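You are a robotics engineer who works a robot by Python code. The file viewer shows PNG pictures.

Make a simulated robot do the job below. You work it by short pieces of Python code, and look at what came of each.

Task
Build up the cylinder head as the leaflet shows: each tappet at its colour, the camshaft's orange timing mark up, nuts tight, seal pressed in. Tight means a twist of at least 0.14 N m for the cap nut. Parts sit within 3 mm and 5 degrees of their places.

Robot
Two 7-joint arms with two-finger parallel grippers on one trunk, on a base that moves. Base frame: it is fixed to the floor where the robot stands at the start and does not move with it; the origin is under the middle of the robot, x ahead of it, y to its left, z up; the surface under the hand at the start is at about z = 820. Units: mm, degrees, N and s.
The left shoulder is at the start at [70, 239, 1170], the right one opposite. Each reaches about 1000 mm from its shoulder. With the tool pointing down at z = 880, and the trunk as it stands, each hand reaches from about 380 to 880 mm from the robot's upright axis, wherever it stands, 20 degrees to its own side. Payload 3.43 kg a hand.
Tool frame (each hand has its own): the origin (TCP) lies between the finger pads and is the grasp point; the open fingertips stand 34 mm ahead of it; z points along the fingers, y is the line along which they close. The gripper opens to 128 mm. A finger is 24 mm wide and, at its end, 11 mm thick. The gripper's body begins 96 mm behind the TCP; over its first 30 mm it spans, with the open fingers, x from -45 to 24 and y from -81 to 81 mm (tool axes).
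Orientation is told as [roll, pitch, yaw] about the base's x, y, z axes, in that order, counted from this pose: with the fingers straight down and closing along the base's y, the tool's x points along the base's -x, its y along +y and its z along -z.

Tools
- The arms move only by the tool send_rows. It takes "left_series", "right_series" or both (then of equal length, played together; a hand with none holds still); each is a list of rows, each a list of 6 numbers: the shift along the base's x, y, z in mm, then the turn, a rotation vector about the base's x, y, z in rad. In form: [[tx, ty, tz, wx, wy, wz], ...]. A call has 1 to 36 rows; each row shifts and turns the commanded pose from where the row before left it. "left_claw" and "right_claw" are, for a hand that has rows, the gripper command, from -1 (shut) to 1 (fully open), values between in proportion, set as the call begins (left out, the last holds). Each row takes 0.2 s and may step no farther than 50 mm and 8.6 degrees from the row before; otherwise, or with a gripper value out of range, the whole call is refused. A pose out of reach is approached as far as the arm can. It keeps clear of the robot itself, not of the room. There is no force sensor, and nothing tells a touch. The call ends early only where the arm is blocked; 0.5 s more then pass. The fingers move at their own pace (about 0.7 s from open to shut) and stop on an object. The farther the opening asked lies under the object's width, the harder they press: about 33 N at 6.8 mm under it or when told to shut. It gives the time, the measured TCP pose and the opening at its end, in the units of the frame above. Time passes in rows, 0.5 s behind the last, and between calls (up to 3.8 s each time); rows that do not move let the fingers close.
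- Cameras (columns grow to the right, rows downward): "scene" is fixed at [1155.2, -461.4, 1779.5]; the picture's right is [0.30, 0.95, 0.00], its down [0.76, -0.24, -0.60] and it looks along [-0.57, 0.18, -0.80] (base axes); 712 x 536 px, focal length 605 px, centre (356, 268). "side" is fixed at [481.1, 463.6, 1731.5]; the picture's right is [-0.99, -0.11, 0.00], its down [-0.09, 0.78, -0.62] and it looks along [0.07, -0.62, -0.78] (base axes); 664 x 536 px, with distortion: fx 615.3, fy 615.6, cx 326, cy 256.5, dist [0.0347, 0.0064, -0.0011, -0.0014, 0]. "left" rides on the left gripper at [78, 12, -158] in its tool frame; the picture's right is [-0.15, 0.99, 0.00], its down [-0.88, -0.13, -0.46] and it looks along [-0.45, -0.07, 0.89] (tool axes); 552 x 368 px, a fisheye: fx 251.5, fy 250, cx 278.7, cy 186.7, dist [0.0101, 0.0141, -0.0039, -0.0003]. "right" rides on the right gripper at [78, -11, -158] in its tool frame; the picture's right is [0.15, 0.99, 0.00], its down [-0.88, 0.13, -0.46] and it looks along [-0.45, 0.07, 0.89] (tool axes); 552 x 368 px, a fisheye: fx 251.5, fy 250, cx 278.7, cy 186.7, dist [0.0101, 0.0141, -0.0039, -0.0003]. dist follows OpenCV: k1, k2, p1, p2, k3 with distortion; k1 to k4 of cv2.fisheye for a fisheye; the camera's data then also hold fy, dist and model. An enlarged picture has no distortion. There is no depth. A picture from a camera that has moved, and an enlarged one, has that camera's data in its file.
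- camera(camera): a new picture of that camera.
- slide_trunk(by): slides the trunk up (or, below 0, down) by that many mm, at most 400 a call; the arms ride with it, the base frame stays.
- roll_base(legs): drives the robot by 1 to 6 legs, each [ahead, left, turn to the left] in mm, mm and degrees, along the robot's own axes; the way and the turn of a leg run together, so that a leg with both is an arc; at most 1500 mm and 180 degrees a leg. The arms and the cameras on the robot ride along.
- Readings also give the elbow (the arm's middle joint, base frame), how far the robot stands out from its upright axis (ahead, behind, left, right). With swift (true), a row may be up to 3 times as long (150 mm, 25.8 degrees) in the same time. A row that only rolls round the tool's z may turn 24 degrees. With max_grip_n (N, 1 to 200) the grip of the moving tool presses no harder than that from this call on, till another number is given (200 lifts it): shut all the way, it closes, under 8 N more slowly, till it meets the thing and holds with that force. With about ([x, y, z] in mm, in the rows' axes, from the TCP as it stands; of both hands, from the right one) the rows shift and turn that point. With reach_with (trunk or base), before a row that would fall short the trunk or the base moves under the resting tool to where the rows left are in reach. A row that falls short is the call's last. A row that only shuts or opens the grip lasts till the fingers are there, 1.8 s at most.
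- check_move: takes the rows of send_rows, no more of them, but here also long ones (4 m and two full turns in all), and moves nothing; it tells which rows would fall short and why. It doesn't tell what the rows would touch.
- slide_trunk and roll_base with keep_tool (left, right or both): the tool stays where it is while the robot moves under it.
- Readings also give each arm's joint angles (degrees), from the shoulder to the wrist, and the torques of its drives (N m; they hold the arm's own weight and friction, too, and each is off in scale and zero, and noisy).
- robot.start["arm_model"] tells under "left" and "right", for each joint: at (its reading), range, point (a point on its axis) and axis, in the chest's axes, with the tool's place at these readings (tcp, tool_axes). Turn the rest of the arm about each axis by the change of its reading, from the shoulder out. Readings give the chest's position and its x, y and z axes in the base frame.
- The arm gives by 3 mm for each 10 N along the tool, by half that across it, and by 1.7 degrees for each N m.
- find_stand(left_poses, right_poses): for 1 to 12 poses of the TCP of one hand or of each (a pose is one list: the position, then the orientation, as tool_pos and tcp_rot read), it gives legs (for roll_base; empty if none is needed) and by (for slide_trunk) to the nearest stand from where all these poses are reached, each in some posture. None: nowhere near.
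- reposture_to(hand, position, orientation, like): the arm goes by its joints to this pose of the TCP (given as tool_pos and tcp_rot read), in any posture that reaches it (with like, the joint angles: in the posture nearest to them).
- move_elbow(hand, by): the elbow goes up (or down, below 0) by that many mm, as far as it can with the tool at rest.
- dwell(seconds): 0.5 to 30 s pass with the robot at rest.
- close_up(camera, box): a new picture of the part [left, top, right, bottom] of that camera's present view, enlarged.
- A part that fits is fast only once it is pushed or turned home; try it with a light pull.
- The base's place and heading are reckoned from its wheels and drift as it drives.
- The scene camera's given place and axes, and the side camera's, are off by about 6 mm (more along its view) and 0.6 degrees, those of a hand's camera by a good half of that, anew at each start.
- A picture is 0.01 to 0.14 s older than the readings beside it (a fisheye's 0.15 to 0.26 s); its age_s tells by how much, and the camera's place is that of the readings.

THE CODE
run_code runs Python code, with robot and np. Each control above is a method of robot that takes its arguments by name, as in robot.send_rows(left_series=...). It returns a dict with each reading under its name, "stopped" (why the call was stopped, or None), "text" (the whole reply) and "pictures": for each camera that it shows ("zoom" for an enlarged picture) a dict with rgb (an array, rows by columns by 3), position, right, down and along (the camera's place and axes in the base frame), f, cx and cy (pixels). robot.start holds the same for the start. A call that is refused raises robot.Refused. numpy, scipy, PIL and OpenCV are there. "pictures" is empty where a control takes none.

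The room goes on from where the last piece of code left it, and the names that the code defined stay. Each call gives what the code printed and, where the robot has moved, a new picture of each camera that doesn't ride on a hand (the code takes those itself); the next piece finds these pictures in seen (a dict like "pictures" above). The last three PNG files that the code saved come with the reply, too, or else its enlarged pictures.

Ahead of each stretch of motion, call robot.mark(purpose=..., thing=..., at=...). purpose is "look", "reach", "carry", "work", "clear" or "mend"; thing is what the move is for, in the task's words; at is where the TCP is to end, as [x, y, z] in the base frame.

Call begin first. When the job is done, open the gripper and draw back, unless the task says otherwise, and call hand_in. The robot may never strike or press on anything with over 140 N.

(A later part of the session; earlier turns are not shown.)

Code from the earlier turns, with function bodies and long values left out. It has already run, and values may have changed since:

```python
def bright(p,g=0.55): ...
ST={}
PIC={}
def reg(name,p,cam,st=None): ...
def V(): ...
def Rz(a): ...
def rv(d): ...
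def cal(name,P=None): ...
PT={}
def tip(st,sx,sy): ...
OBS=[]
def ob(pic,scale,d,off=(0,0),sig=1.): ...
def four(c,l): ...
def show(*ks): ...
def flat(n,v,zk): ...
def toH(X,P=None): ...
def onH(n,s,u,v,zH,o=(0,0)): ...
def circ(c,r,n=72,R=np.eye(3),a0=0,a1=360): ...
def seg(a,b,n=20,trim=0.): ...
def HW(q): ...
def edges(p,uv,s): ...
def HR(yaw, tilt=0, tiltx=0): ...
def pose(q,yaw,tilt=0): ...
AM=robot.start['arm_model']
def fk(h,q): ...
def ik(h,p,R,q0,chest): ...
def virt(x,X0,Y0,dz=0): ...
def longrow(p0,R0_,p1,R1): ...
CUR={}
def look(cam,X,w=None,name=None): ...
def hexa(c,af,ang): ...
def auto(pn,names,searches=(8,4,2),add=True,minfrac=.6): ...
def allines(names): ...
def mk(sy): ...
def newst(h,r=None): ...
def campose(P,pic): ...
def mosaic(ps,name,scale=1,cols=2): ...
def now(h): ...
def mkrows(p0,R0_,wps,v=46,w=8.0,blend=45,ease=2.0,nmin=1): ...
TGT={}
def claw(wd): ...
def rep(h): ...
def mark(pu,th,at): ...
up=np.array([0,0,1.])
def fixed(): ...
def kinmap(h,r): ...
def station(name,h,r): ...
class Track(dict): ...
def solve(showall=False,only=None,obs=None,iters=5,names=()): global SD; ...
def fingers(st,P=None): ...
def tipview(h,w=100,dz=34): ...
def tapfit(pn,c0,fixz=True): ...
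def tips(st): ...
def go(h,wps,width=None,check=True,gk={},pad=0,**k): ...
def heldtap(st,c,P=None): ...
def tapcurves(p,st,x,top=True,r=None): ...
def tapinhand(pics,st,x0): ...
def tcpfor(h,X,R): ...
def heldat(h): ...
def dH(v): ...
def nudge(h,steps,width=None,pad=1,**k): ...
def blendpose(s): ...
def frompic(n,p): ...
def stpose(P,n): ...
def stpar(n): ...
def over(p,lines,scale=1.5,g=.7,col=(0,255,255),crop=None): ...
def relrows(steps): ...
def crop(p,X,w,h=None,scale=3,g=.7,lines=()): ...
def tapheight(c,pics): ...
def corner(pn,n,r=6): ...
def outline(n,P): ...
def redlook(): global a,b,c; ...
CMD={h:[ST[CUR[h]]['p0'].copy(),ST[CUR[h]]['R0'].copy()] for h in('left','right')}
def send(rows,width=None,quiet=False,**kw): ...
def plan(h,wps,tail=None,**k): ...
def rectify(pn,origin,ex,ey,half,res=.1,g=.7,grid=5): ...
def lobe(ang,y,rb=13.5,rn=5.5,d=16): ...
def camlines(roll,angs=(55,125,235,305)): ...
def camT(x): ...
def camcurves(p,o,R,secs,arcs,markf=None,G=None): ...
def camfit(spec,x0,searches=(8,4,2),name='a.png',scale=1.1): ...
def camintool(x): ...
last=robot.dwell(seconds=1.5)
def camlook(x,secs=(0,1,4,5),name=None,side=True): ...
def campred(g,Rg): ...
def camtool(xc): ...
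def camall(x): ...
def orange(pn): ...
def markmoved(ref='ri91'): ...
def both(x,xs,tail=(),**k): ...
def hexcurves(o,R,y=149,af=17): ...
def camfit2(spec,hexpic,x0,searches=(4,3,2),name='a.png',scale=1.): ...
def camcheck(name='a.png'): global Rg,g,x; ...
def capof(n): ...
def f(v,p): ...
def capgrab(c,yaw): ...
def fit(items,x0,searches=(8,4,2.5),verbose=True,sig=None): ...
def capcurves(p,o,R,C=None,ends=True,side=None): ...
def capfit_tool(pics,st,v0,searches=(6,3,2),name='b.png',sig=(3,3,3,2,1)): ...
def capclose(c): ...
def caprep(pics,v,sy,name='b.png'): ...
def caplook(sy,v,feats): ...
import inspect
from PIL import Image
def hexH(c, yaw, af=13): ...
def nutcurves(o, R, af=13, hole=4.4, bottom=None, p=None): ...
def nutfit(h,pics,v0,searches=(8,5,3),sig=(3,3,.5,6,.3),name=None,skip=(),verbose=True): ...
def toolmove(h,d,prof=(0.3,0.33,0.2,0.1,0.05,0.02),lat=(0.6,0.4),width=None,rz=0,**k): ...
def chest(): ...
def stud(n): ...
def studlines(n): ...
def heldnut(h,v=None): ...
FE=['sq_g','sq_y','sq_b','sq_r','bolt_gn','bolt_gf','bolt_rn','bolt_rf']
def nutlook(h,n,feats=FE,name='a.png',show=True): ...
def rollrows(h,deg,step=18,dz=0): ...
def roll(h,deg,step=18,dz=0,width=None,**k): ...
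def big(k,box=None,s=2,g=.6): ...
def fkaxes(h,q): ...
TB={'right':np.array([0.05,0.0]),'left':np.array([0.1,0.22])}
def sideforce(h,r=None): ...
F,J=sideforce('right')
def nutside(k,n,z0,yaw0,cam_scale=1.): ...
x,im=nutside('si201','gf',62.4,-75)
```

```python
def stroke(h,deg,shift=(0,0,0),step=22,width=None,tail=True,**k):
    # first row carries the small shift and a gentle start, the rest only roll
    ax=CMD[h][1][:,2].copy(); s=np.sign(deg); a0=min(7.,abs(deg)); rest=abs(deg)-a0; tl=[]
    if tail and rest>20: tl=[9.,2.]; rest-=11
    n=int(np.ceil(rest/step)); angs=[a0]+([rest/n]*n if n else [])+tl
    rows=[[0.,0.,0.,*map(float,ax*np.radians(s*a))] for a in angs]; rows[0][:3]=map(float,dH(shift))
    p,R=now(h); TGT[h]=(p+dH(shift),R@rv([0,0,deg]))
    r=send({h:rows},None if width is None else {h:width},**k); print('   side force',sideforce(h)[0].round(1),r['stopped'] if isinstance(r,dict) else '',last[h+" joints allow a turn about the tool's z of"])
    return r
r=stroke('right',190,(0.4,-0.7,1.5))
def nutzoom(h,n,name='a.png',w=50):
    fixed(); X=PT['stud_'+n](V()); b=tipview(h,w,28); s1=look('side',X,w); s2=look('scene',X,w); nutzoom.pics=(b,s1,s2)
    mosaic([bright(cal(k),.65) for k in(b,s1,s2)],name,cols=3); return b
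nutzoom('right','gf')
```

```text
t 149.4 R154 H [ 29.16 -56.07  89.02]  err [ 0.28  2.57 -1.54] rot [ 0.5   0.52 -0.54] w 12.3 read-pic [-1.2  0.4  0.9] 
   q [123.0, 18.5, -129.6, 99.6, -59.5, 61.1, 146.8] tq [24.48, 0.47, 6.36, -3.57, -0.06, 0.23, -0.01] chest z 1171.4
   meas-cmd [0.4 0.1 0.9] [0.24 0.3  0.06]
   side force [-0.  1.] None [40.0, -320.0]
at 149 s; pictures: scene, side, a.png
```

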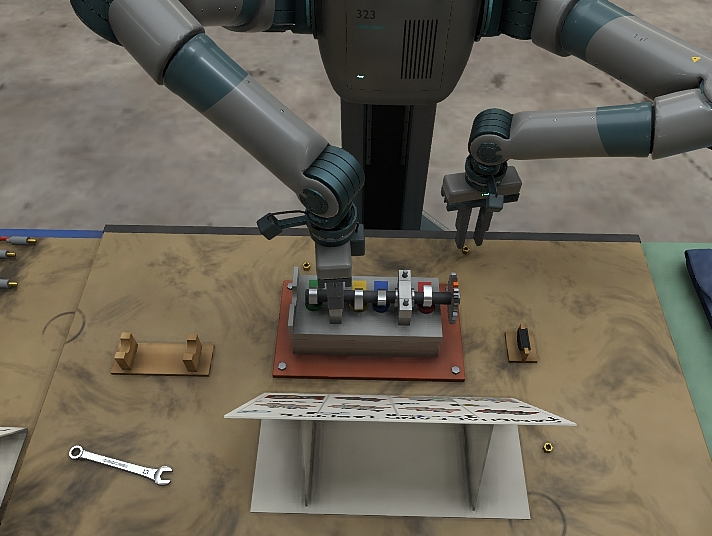

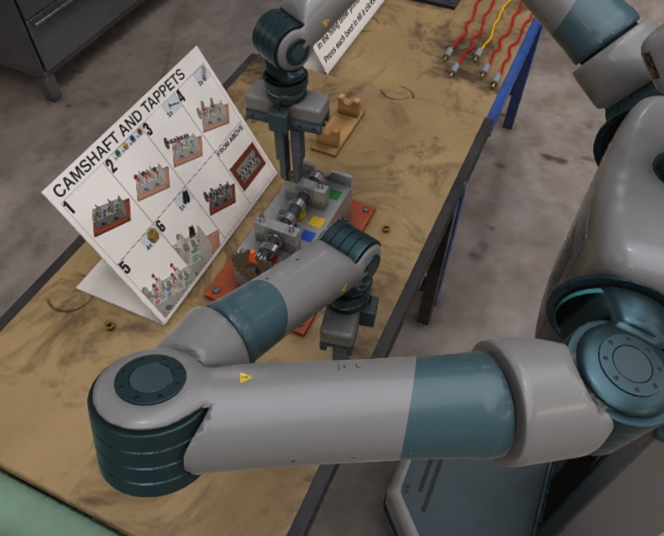

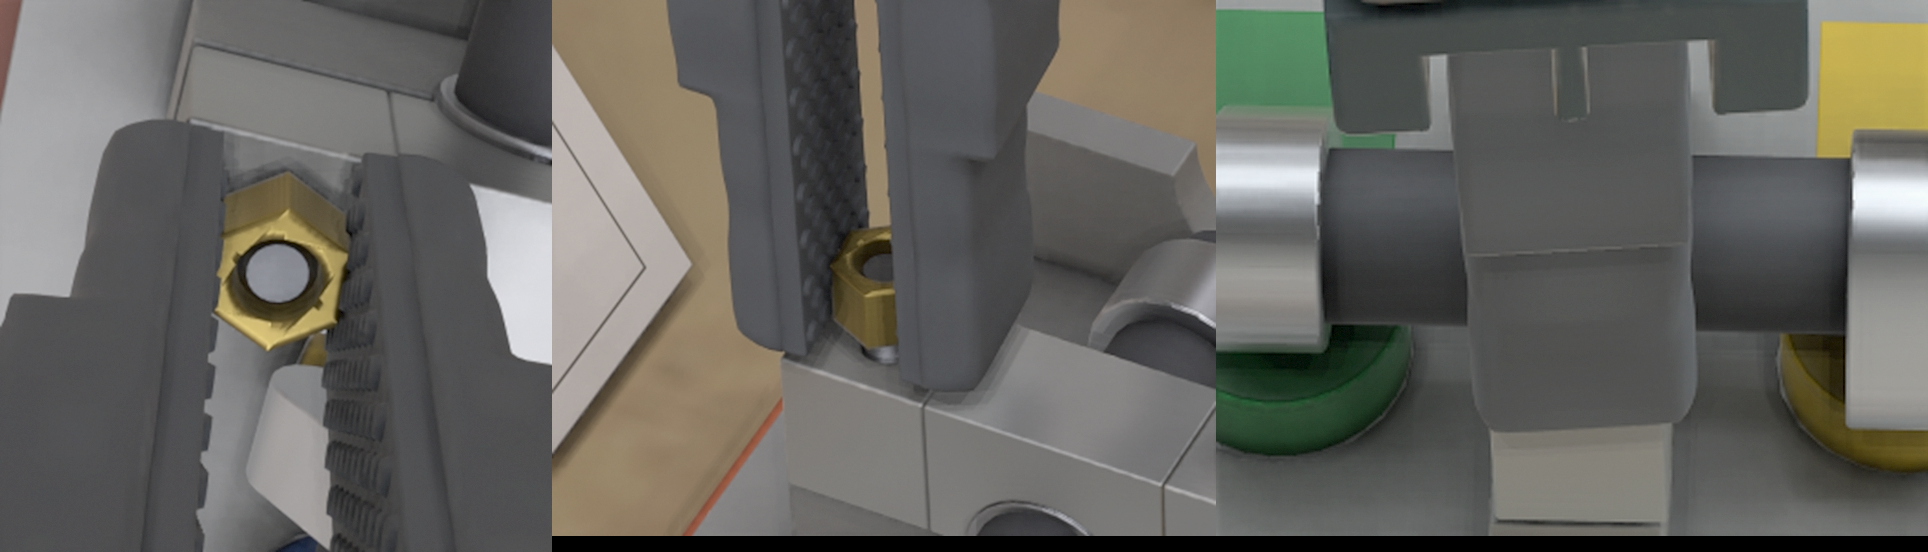

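```python
def nutdepth(k,h,d0,v0=None,show=False,searches=(9,6,4,3),sigz=.05):
    p=cal(k); st=PICS[k]['st'] if 'PICS' in globals() else CUR[h]; o,R=stpose(V(),st); v0=[.3,.1,26.,0] if v0 is None else v0
    def cur(x):
        c=o+R@x[:3]; Rn=R@rv([0,0,x[3]])@np.diag([-1.,1,-1]); L,q=nutcurves(c,Rn,13); L2,q2=nutcurves(c+R[:,2]*10,Rn,13)
        # camera is on tool +x: bottom edges on that side, top edges on the far side
        sel=[]
        for i in range(6):
            m=(q[i]+q[i+1])/2-c; t=R[:,0]@m
            if t>2: sel.append(L2[i])
            elif t<-2: sel.append(L[i])
        return sel+[circ(c+R[:,2]*x[4],2.85,48,R)]
    x=fit([(p,cur)],[*v0,d0],searches,sig=(2,2,sigz,8,2),verbose=False)
    return x,fit.med,over(p,cur(x),1.)
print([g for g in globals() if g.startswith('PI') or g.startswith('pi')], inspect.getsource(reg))
```

```text
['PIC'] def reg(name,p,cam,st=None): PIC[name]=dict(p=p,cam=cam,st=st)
at 149 s; pictures: none, as the robot has not moved
```

```python
PICS=PIC; ims=[]
for k,d0 in(('ri196',2.9),('ri200',2.4),(nutzoom.pics[0],1.5)):
    x,m,im=nutdepth(k,'right',d0); print(k,x.round(2),m.round(2)); ims.append(im)
mosaic(ims,'a.png',cols=3)
```

```text
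ri196 [ 0.35  0.07 26.   -0.45  2.39] 0.54
ri200 [ 0.16  0.11 26.    0.13  2.08] 1.04
ri203 [ 0.49 -0.12 26.   -1.76  1.09] 1.05
at 149 s; pictures: a.png
```

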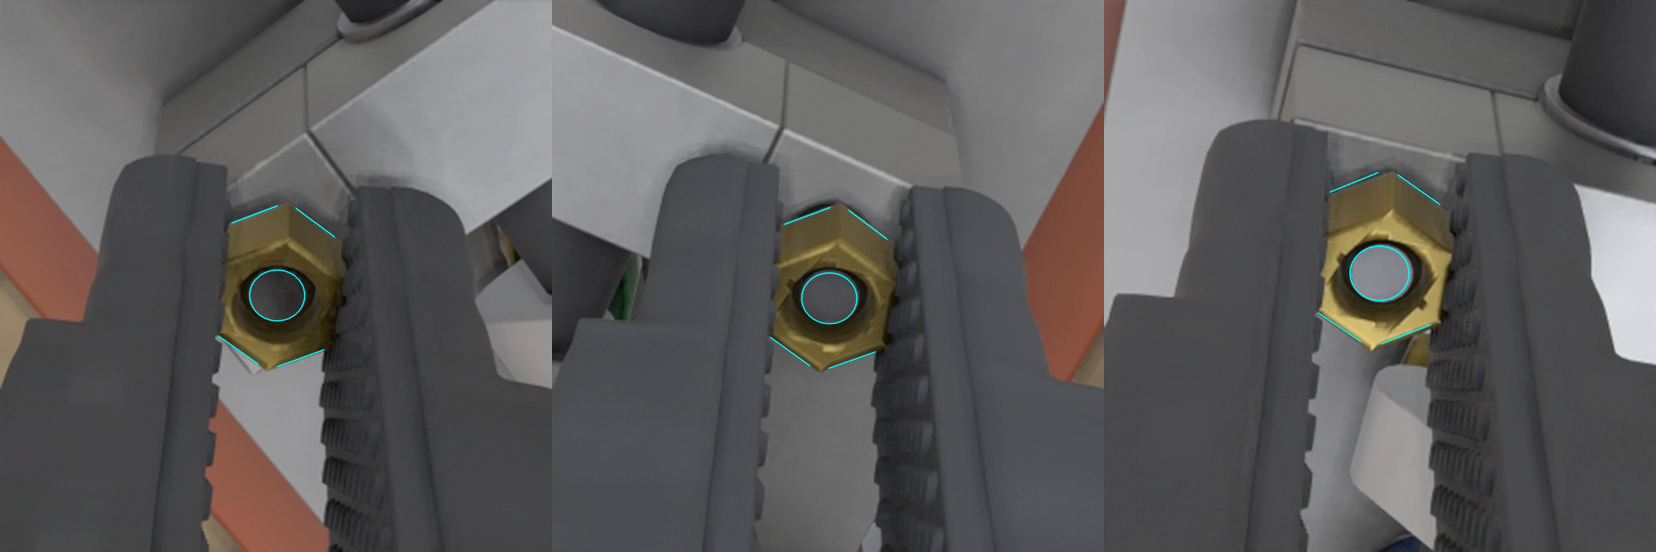

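```python
def strokerows(h,deg,shift=(0,0,0),step=23,tail=(9.,2.),first=7.):
    ax=CMD[h][1][:,2].copy(); s=np.sign(deg); a0=min(first,abs(deg)); rest=abs(deg)-a0; tl=[]
    if tail and rest>sum(tail)+9: tl=list(tail); rest-=sum(tl)
    n=int(np.ceil(rest/step)); angs=[a0]+([rest/n]*n if n else [])+tl
    rows=[[0.,0.,0.,*map(float,ax*np.radians(s*a))] for a in angs]; rows[0][:3]=map(float,dH(shift)); return rows
def stroke(h,deg,shift=(0,0,0),width=None,**k):
    rows=([[0.]*6] if width is not None else [])+strokerows(h,deg,shift,**k)
    p,R=now(h); TGT[h]=(p+dH(shift),R@rv([0,0,deg]))
    r=send({h:rows},None if width is None else {h:width}); print('   side force',sideforce(h)[0].round(1),last['stopped'],last[h+" joints allow a turn about the tool's z of"])
    return r
r=stroke('right',-300,(0,0,1.2),width=24)
b=nutzoom('right','gf'); x,m,im=nutdepth(b,'right',1.1,searches=(16,12,8,5,3)); print(x.round(2),m); mosaic([im],'b.png',cols=1)
```

```text
t 153.6 R156 H [ 27.13 -56.97  89.74]  err [-2.02 -0.9  -0.48] rot [-0.08 -0.35  0.16] w 24.1 read-pic [-1.  -0.6  0.5] 
   q [102.5, 27.1, -98.0, 100.0, -79.5, 85.8, -143.6] tq [26.28, -0.65, 9.8, -1.15, 0.06, 0.06, -0.08] chest z 1167.7
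   meas-cmd [-1.7 -0.7  0.4] [ 0.2  -0.03  0.17]
   side force [0.1 0.2] None [340.0, -30.0]
[-0.77 -0.62 26.   -0.23  1.4 ] 0.7207104858580127
at 154 s; pictures: scene, side, a.png, b.png
```

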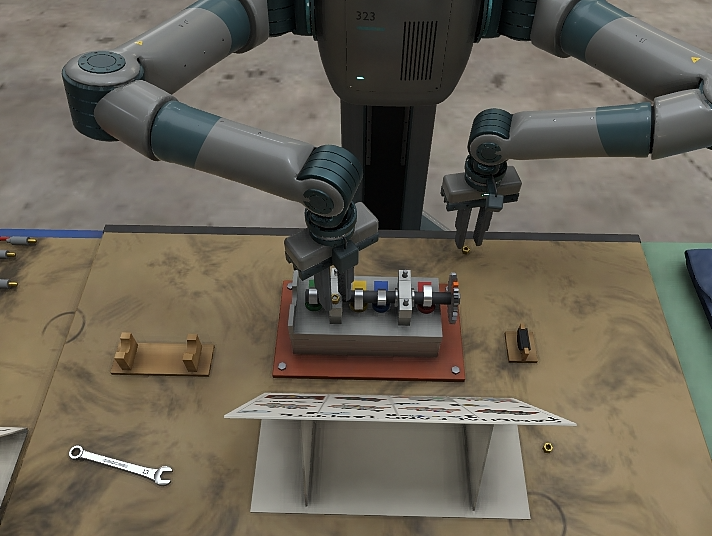

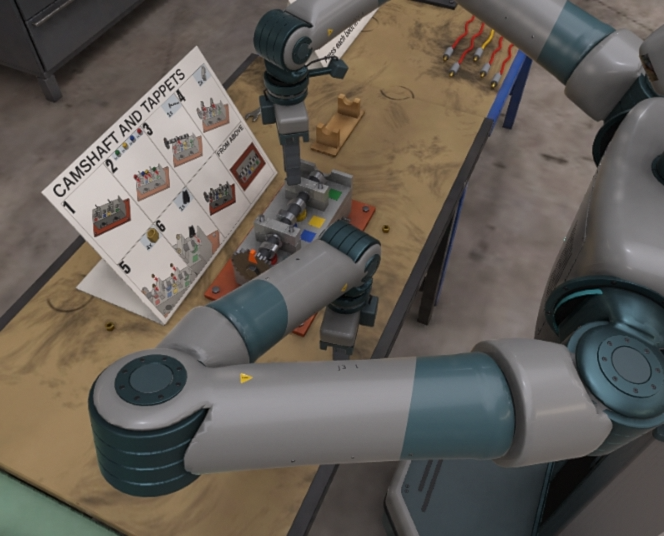

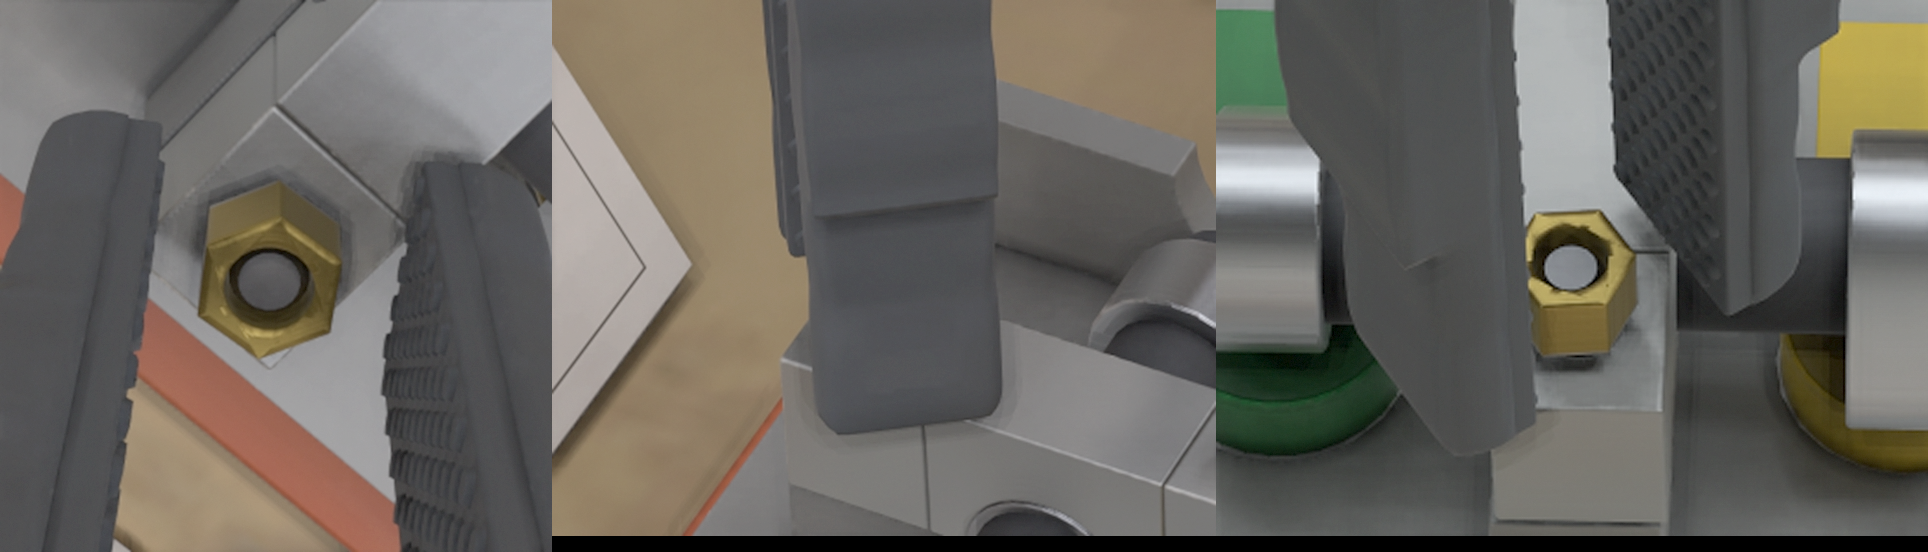

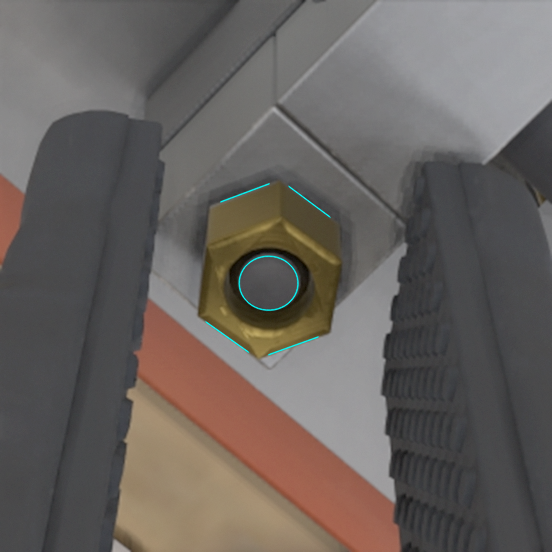

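```python
r=stroke('right',300,(0,0,-1.0),width=0)
b=nutzoom('right','gf'); x,m,im=nutdepth(b,'right',0.2,[-.7,0,26,0],searches=(12,8,5,3)); print(x.round(2),m)
```

```text
t 157.7 R158 H [ 28.12 -57.27  87.91]  err [ 0.98 -0.3  -0.83] rot [-0.02  0.28  0.14] w 12.2 read-pic [-0.3 -2.2  0.9] 
   q [122.5, 19.0, -128.6, 99.7, -60.4, 61.9, 147.1] tq [26.14, -1.17, 8.13, -3.57, 0.39, -0.26, 0.03] chest z 1170.1
   meas-cmd [-0.6 -1.1 -0.5] [0.15 0.24 0.36]
   side force [ 0.8 -1.5] None [40.0, -320.0]
[-0.53  0.28 26.   -0.33  0.64] 0.9992961168256506
at 158 s; pictures: scene, side, a.png
```

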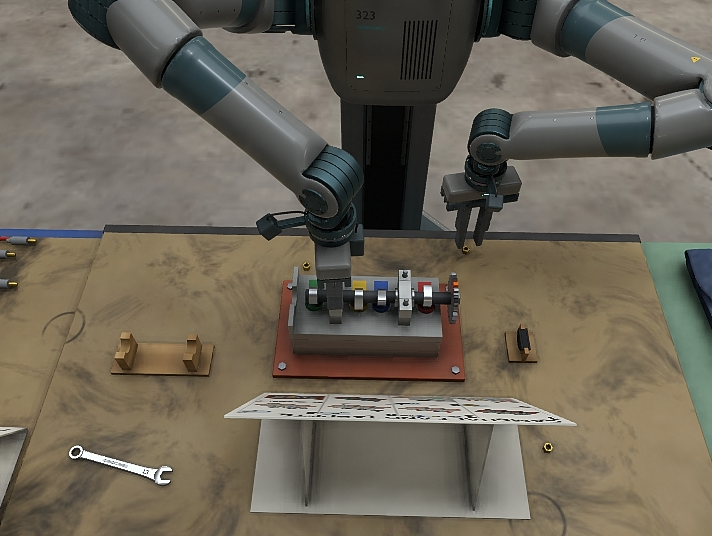

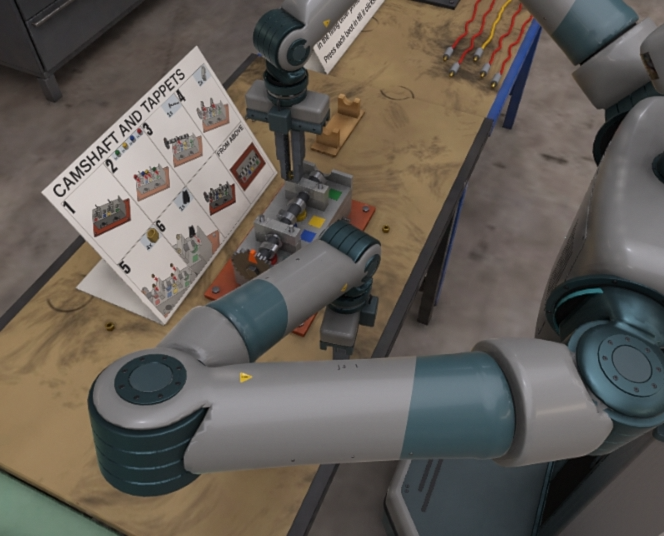

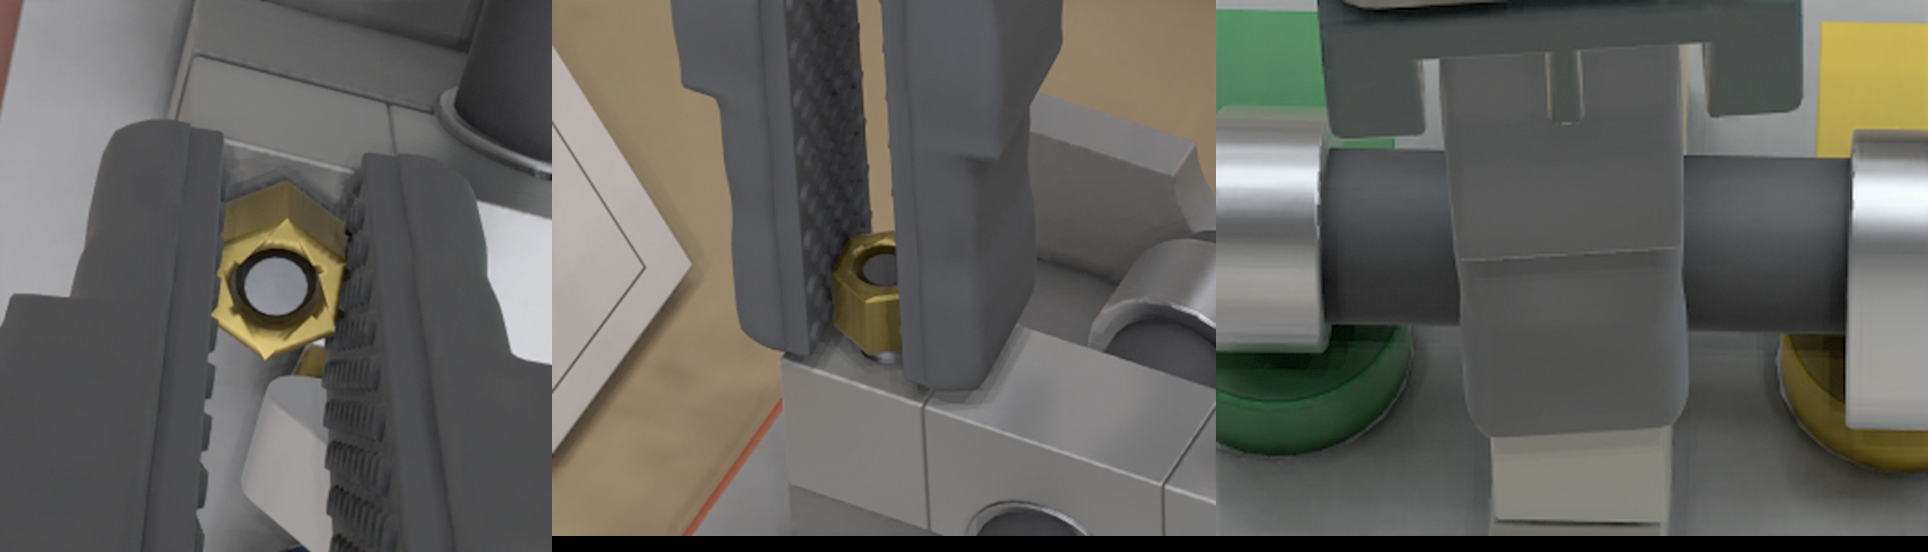

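```python
def back(h,deg=300,shift=(0,0,0),d0=0,width=24):
    stroke(h,-deg,shift,width=width); b=tipview(h,50,28); x,m,im=nutdepth(b,h,d0,[0,0,26.5,0],searches=(16,12,8,5,3)); print('   nut in tool',x.round(2),m.round(2)); back.im=im
    return x,m
x,m=back('right',300,(0.7,0,0.0),0.3)
assert abs(x[0])<2 and abs(x[1])<2 and abs(x[3])<6
r=stroke('right',300,(-0.5,-0.2,-1.0),width=0)
b=nutzoom('right','gf'); x,m,im=nutdepth(b,'right',-0.7,[x[0],0,26.5,0],searches=(12,8,5,3)); print(x.round(2),m)
```

```text
t 161.9 R160 H [ 28.78 -56.86  87.52]  err [-0.04  0.42 -0.39] rot [ 0.02 -0.03  0.01] w 24.1 read-pic [ 1.6  0.3 -0.2] 
   q [102.3, 27.1, -98.3, 99.7, -79.6, 85.5, -143.9] tq [25.79, -0.95, 9.67, -1.37, -0.03, 0.01, -0.04] chest z 1170.2
   meas-cmd [-0.7 -0.6 -0.8] [0.21 0.22 0.32]
   side force [-0.3  0.1] None [340.0, -20.0]
   nut in tool [-0.36  0.32 26.5  -0.24  0.69] 0.88
t 166.1 R162 H [ 28.04 -56.75  86.  ]  err [-0.23  0.31 -0.51] rot [-0.03  0.07 -0.29] w 12.2 read-pic [-0.3  0.8  0.5] 
   q [121.7, 19.4, -127.7, 99.8, -61.4, 62.5, 148.0] tq [26.36, 0.39, 6.79, -3.69, 0.04, 0.28, -0.01] chest z 1171.3
   meas-cmd [-0.9 -0.4 -1.4] [0.15 0.28 0.09]
   side force [0.4 1. ] None [40.0, -320.0]
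[-0.24  0.31 26.5  -0.31 -1.01] 1.3496818318686223
at 166 s; pictures: scene, side, a.png
```

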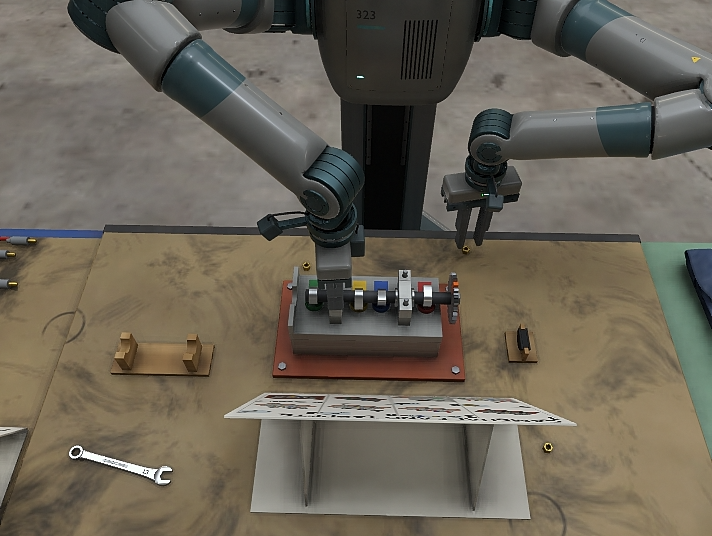

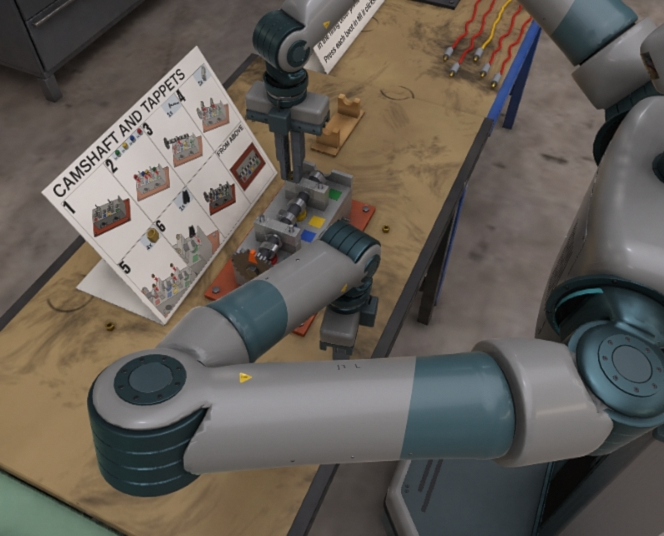

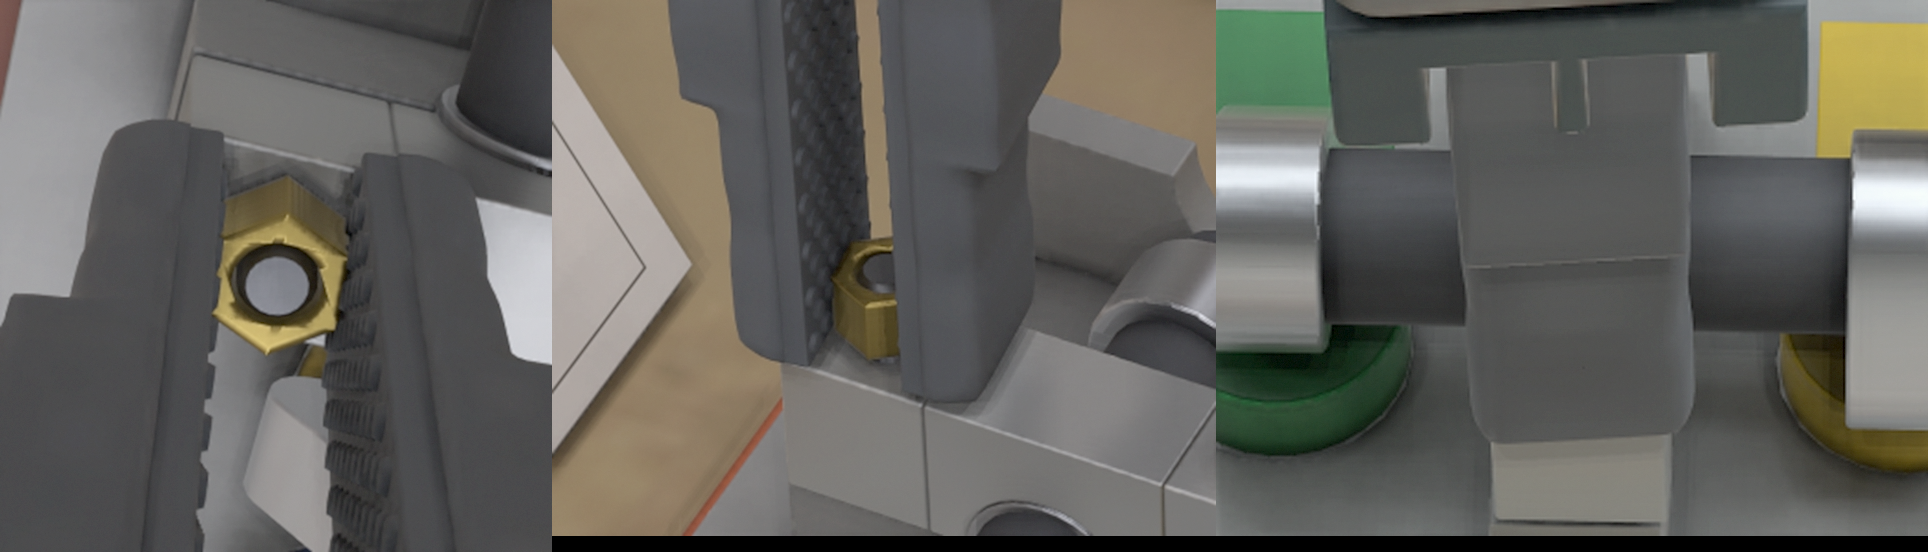

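```python
x,m=back('right',300,(0.5,0.2,0.3),-0.7)
b=nutzoom('right','gf'); x2,im=nutside(nutzoom.pics[2],'gf',60.3,35); mosaic([im,back.im],'b.png',cols=2)
```

```text
t 170.3 R164 H [ 28.43 -56.51  86.28]  err [-0.11  0.04 -0.02] rot [ 0.14 -0.17  0.35] w 24.0 read-pic [ 1.2 -0.4 -0.4] 
   q [102.3, 27.1, -98.1, 100.0, -79.7, 85.6, -143.7] tq [26.2, -0.12, 10.29, -1.08, 0.11, 0.09, -0.07] chest z 1168.1
   meas-cmd [-1.1 -0.2 -1.3] [0.32 0.12 0.38]
   side force [0.3 0.2] None [340.0, -30.0]
   nut in tool [-0.77 -0.61 26.5   0.15 -0.64] 0.72
  fit [27.98, -56.98, 60.82, 35.28] n 87 med 0.45
at 170 s; pictures: scene, side, a.png, b.png
```

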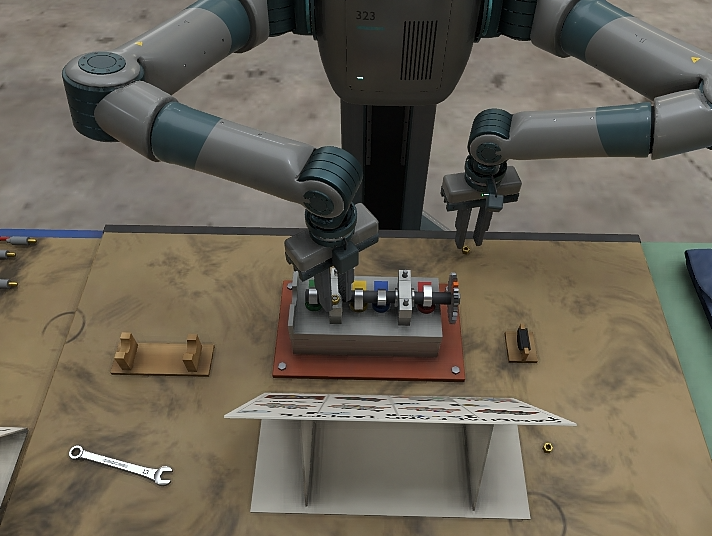

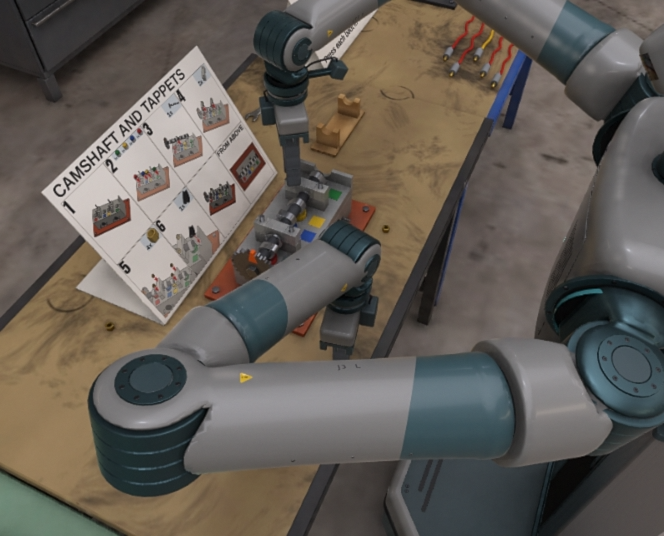

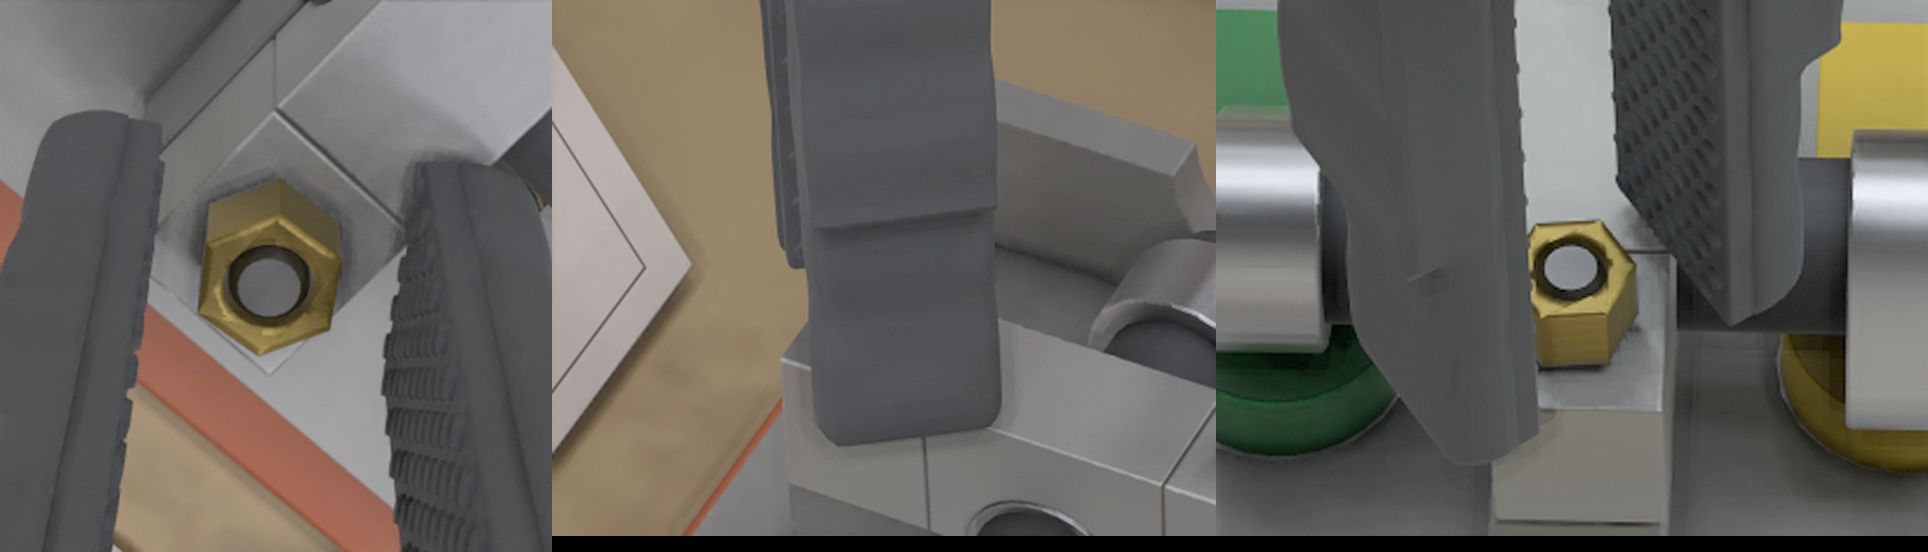

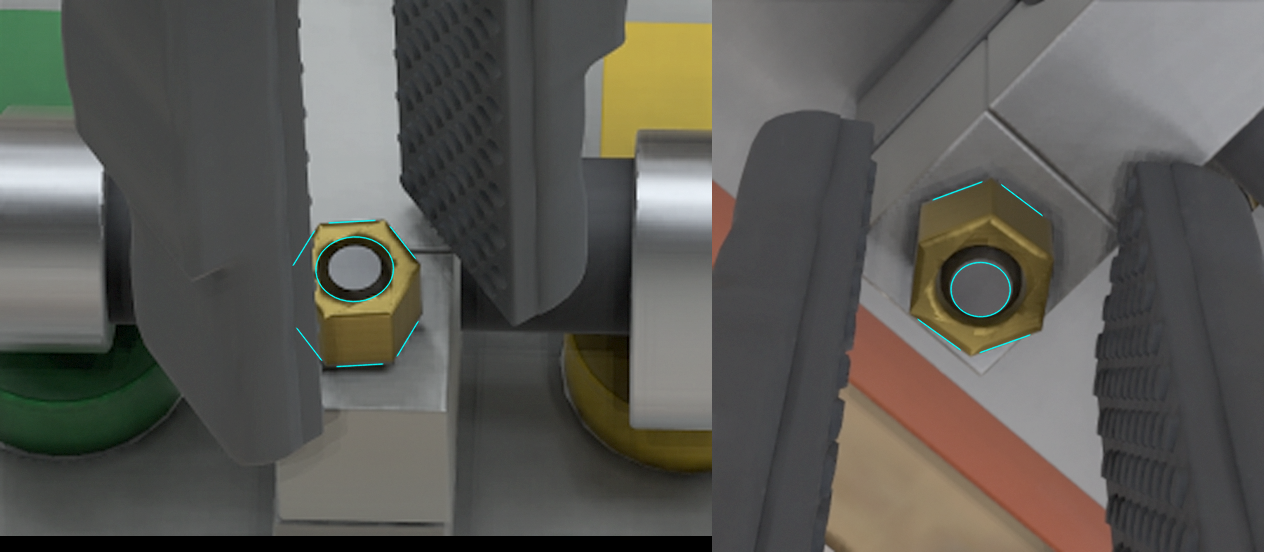

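```python
r=stroke('right',300,(-0.3,-0.2,-0.8),width=0)
b=nutzoom('right','gf'); x,m,im=nutdepth(b,'right',-1.5,[x[0],0,26.5,0],searches=(12,8,5,3)); print(x.round(2),m)
```

```text
t 174.5 R166 H [ 27.93 -56.88  85.84]  err [-0.2  -0.17  0.36] rot [-0.18  0.02 -0.43] w 12.0 read-pic [ 0.2 -1.   0. ] 
   q [121.4, 19.6, -127.1, 99.7, -61.8, 63.1, 148.2] tq [25.59, -1.45, 7.74, -3.42, 0.33, -0.4, -0.01] chest z 1168.4
   meas-cmd [-1.2 -0.5 -1. ] [0.11 0.13 0.01]
   side force [ 0.4 -1.9] None [40.0, -320.0]
[-3.80e-01 -1.00e-02  2.65e+01 -3.20e-01 -2.64e+00] 0.7455504629827017
at 175 s; pictures: scene, side, a.png
```

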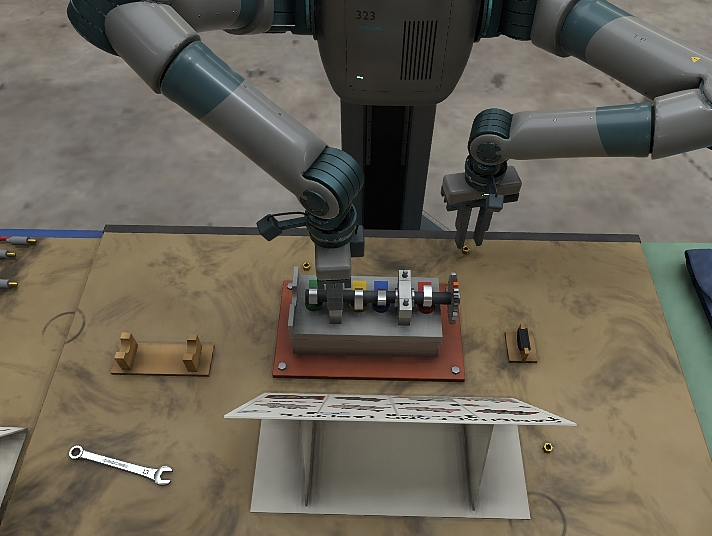

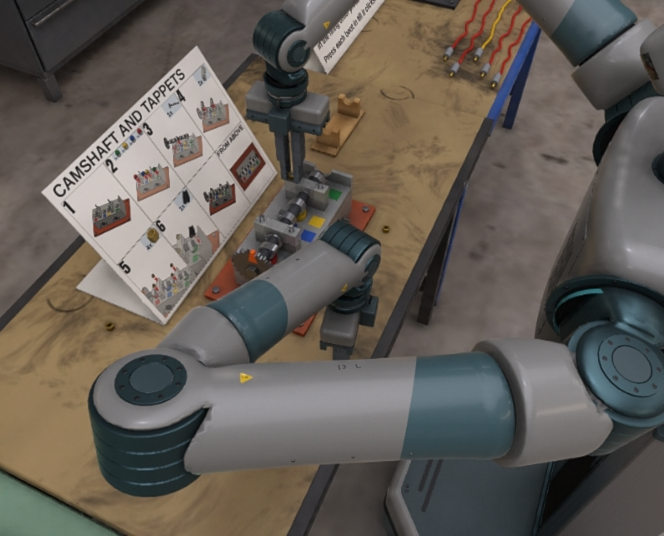

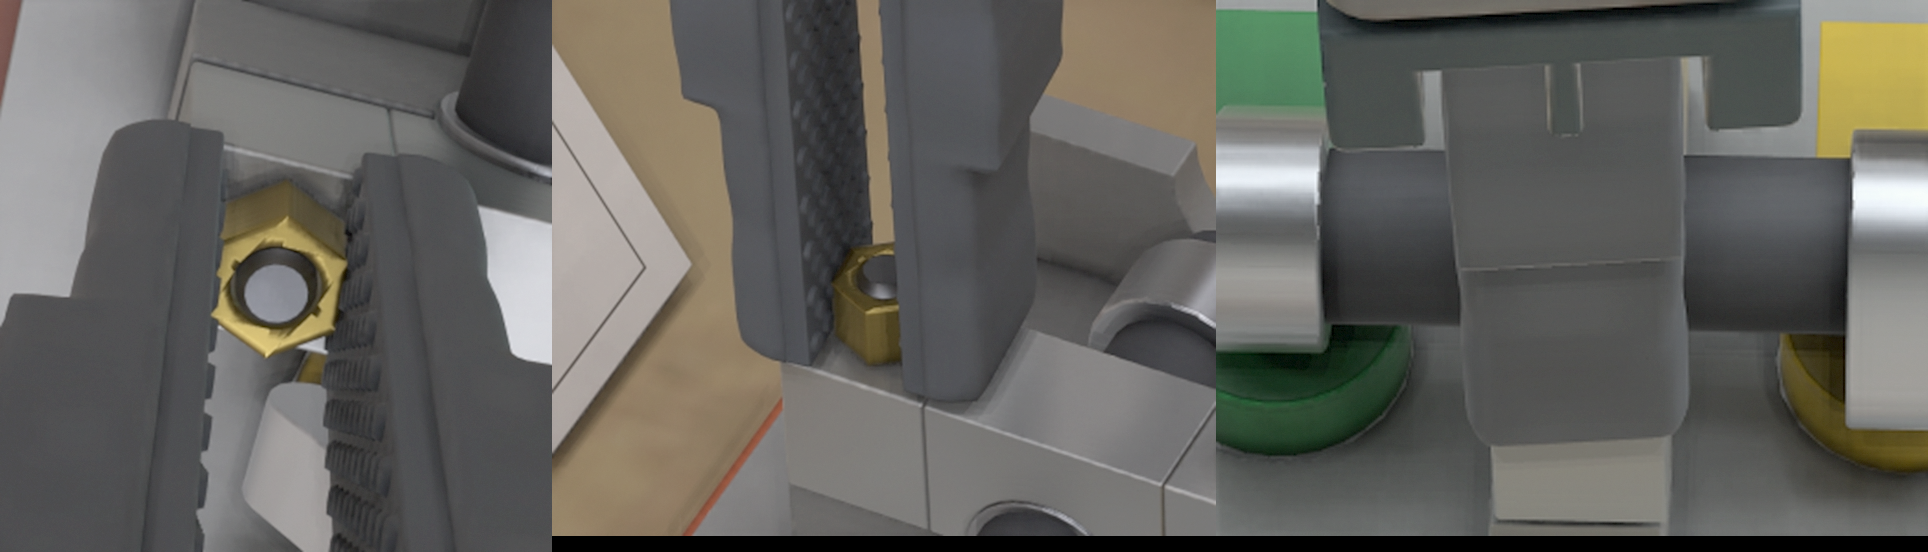

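```python
x,m=back('right',300,(0.4,0.2,0.3),-1.5)
assert abs(x[0])<2 and abs(x[1])<2 and abs(x[3])<6
def slip(h,x0,d0=-2):
    b=tipview(h,50,28); best=None
    for a0 in (x0[3],x0[3]-12,x0[3]-24):
        x,m,im=nutdepth(b,h,d0,[x0[0],0,26.3,a0],searches=(10,7,5,3))
        if best is None or m<best[1]*.8: best=(x,m,im)
    print('   nut in tool',best[0].round(2),best[1].round(2),'w',last[h+'_width'],'j7 tq',last[h+'_joint torques'][6]); slip.im=best[2]; return best[0]
r=stroke('right',110,(-0.3,-0.2,-0.3),width=0,step=18); x=slip('right',x); ims=[slip.im]; tot=110
while tot<290 and abs(x[3])<3 and last['right_width']<12.6:
    stroke('right',30,first=8.,step=11,tail=None); tot+=30; x=slip('right',x); ims.append(slip.im); print(tot)
mosaic(ims[-3:],'b.png',cols=3)
```

```text
t 178.8 R168 H [ 28.1  -57.23  87.34]  err [-0.23 -0.55  1.2 ] rot [0.1  0.02 0.31] w 24.1 read-pic [-1.1 -0.5 -0.1] 
   q [101.5, 27.2, -97.5, 99.9, -80.3, 86.0, -143.7] tq [27.22, -0.74, 10.15, -1.81, 0.04, 0.07, -0.06] chest z 1173.0
   meas-cmd [-1.5 -0.9  0.2] [0.25 0.17 0.26]
   side force [0.  0.3] None [340.0, -20.0]
   nut in tool [-0.3   0.58 26.5  -0.33 -1.01] 0.59
t 181.6 R170 H [ 27.27 -57.02  86.5 ]  err [-0.53  0.41 -0.54] rot [-0.21 -0.09 -0.27] w 11.9 read-pic [-0.  -0.6  1. ] 
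   q [106.7, 26.2, -104.5, 99.9, -76.6, 80.9, -34.3] tq [26.41, -1.84, 9.23, -0.89, 0.88, -0.54, 0.02] chest z 1168.5
   meas-cmd [-2.  -0.5 -0.3] [0.03 0.07 0.  ]
   side force [ 2.3 -2.9] None [220.0, -140.0]
Traceback (most recent call last):
  File "code104", line 12, in nutdepth
    x=fit([(p,cur)],[*v0,d0],searches,sig=(2,2,sigz,8,2),verbose=False)
  File "code74", line 10, in fit
    x=least_squares(res,x).x
      ~~~~~~~~~~~~~^^^^^^^
  File "code74", line 9, in res
    r=res0(x); return np.r_[np.sign(r)*c*np.sqrt(np.log1p((r/c)**2)),(x-m)*w*.5]
  File "code74", line 6, in res0
    def res0(x): return np.concatenate([(((proj(p,l)-e)*n).sum(1))[ok] for (p,f),Ee in zip(items,E) for l,(e,n,ok) in zip(f(x),Ee)])
                                           ~~~~~~~~~^~
ValueError: operands could not be broadcast together with shapes (48,2) (10,2)
at 182 s; pictures: scene, side, 759_zoom.png, 763_zoom.png
```

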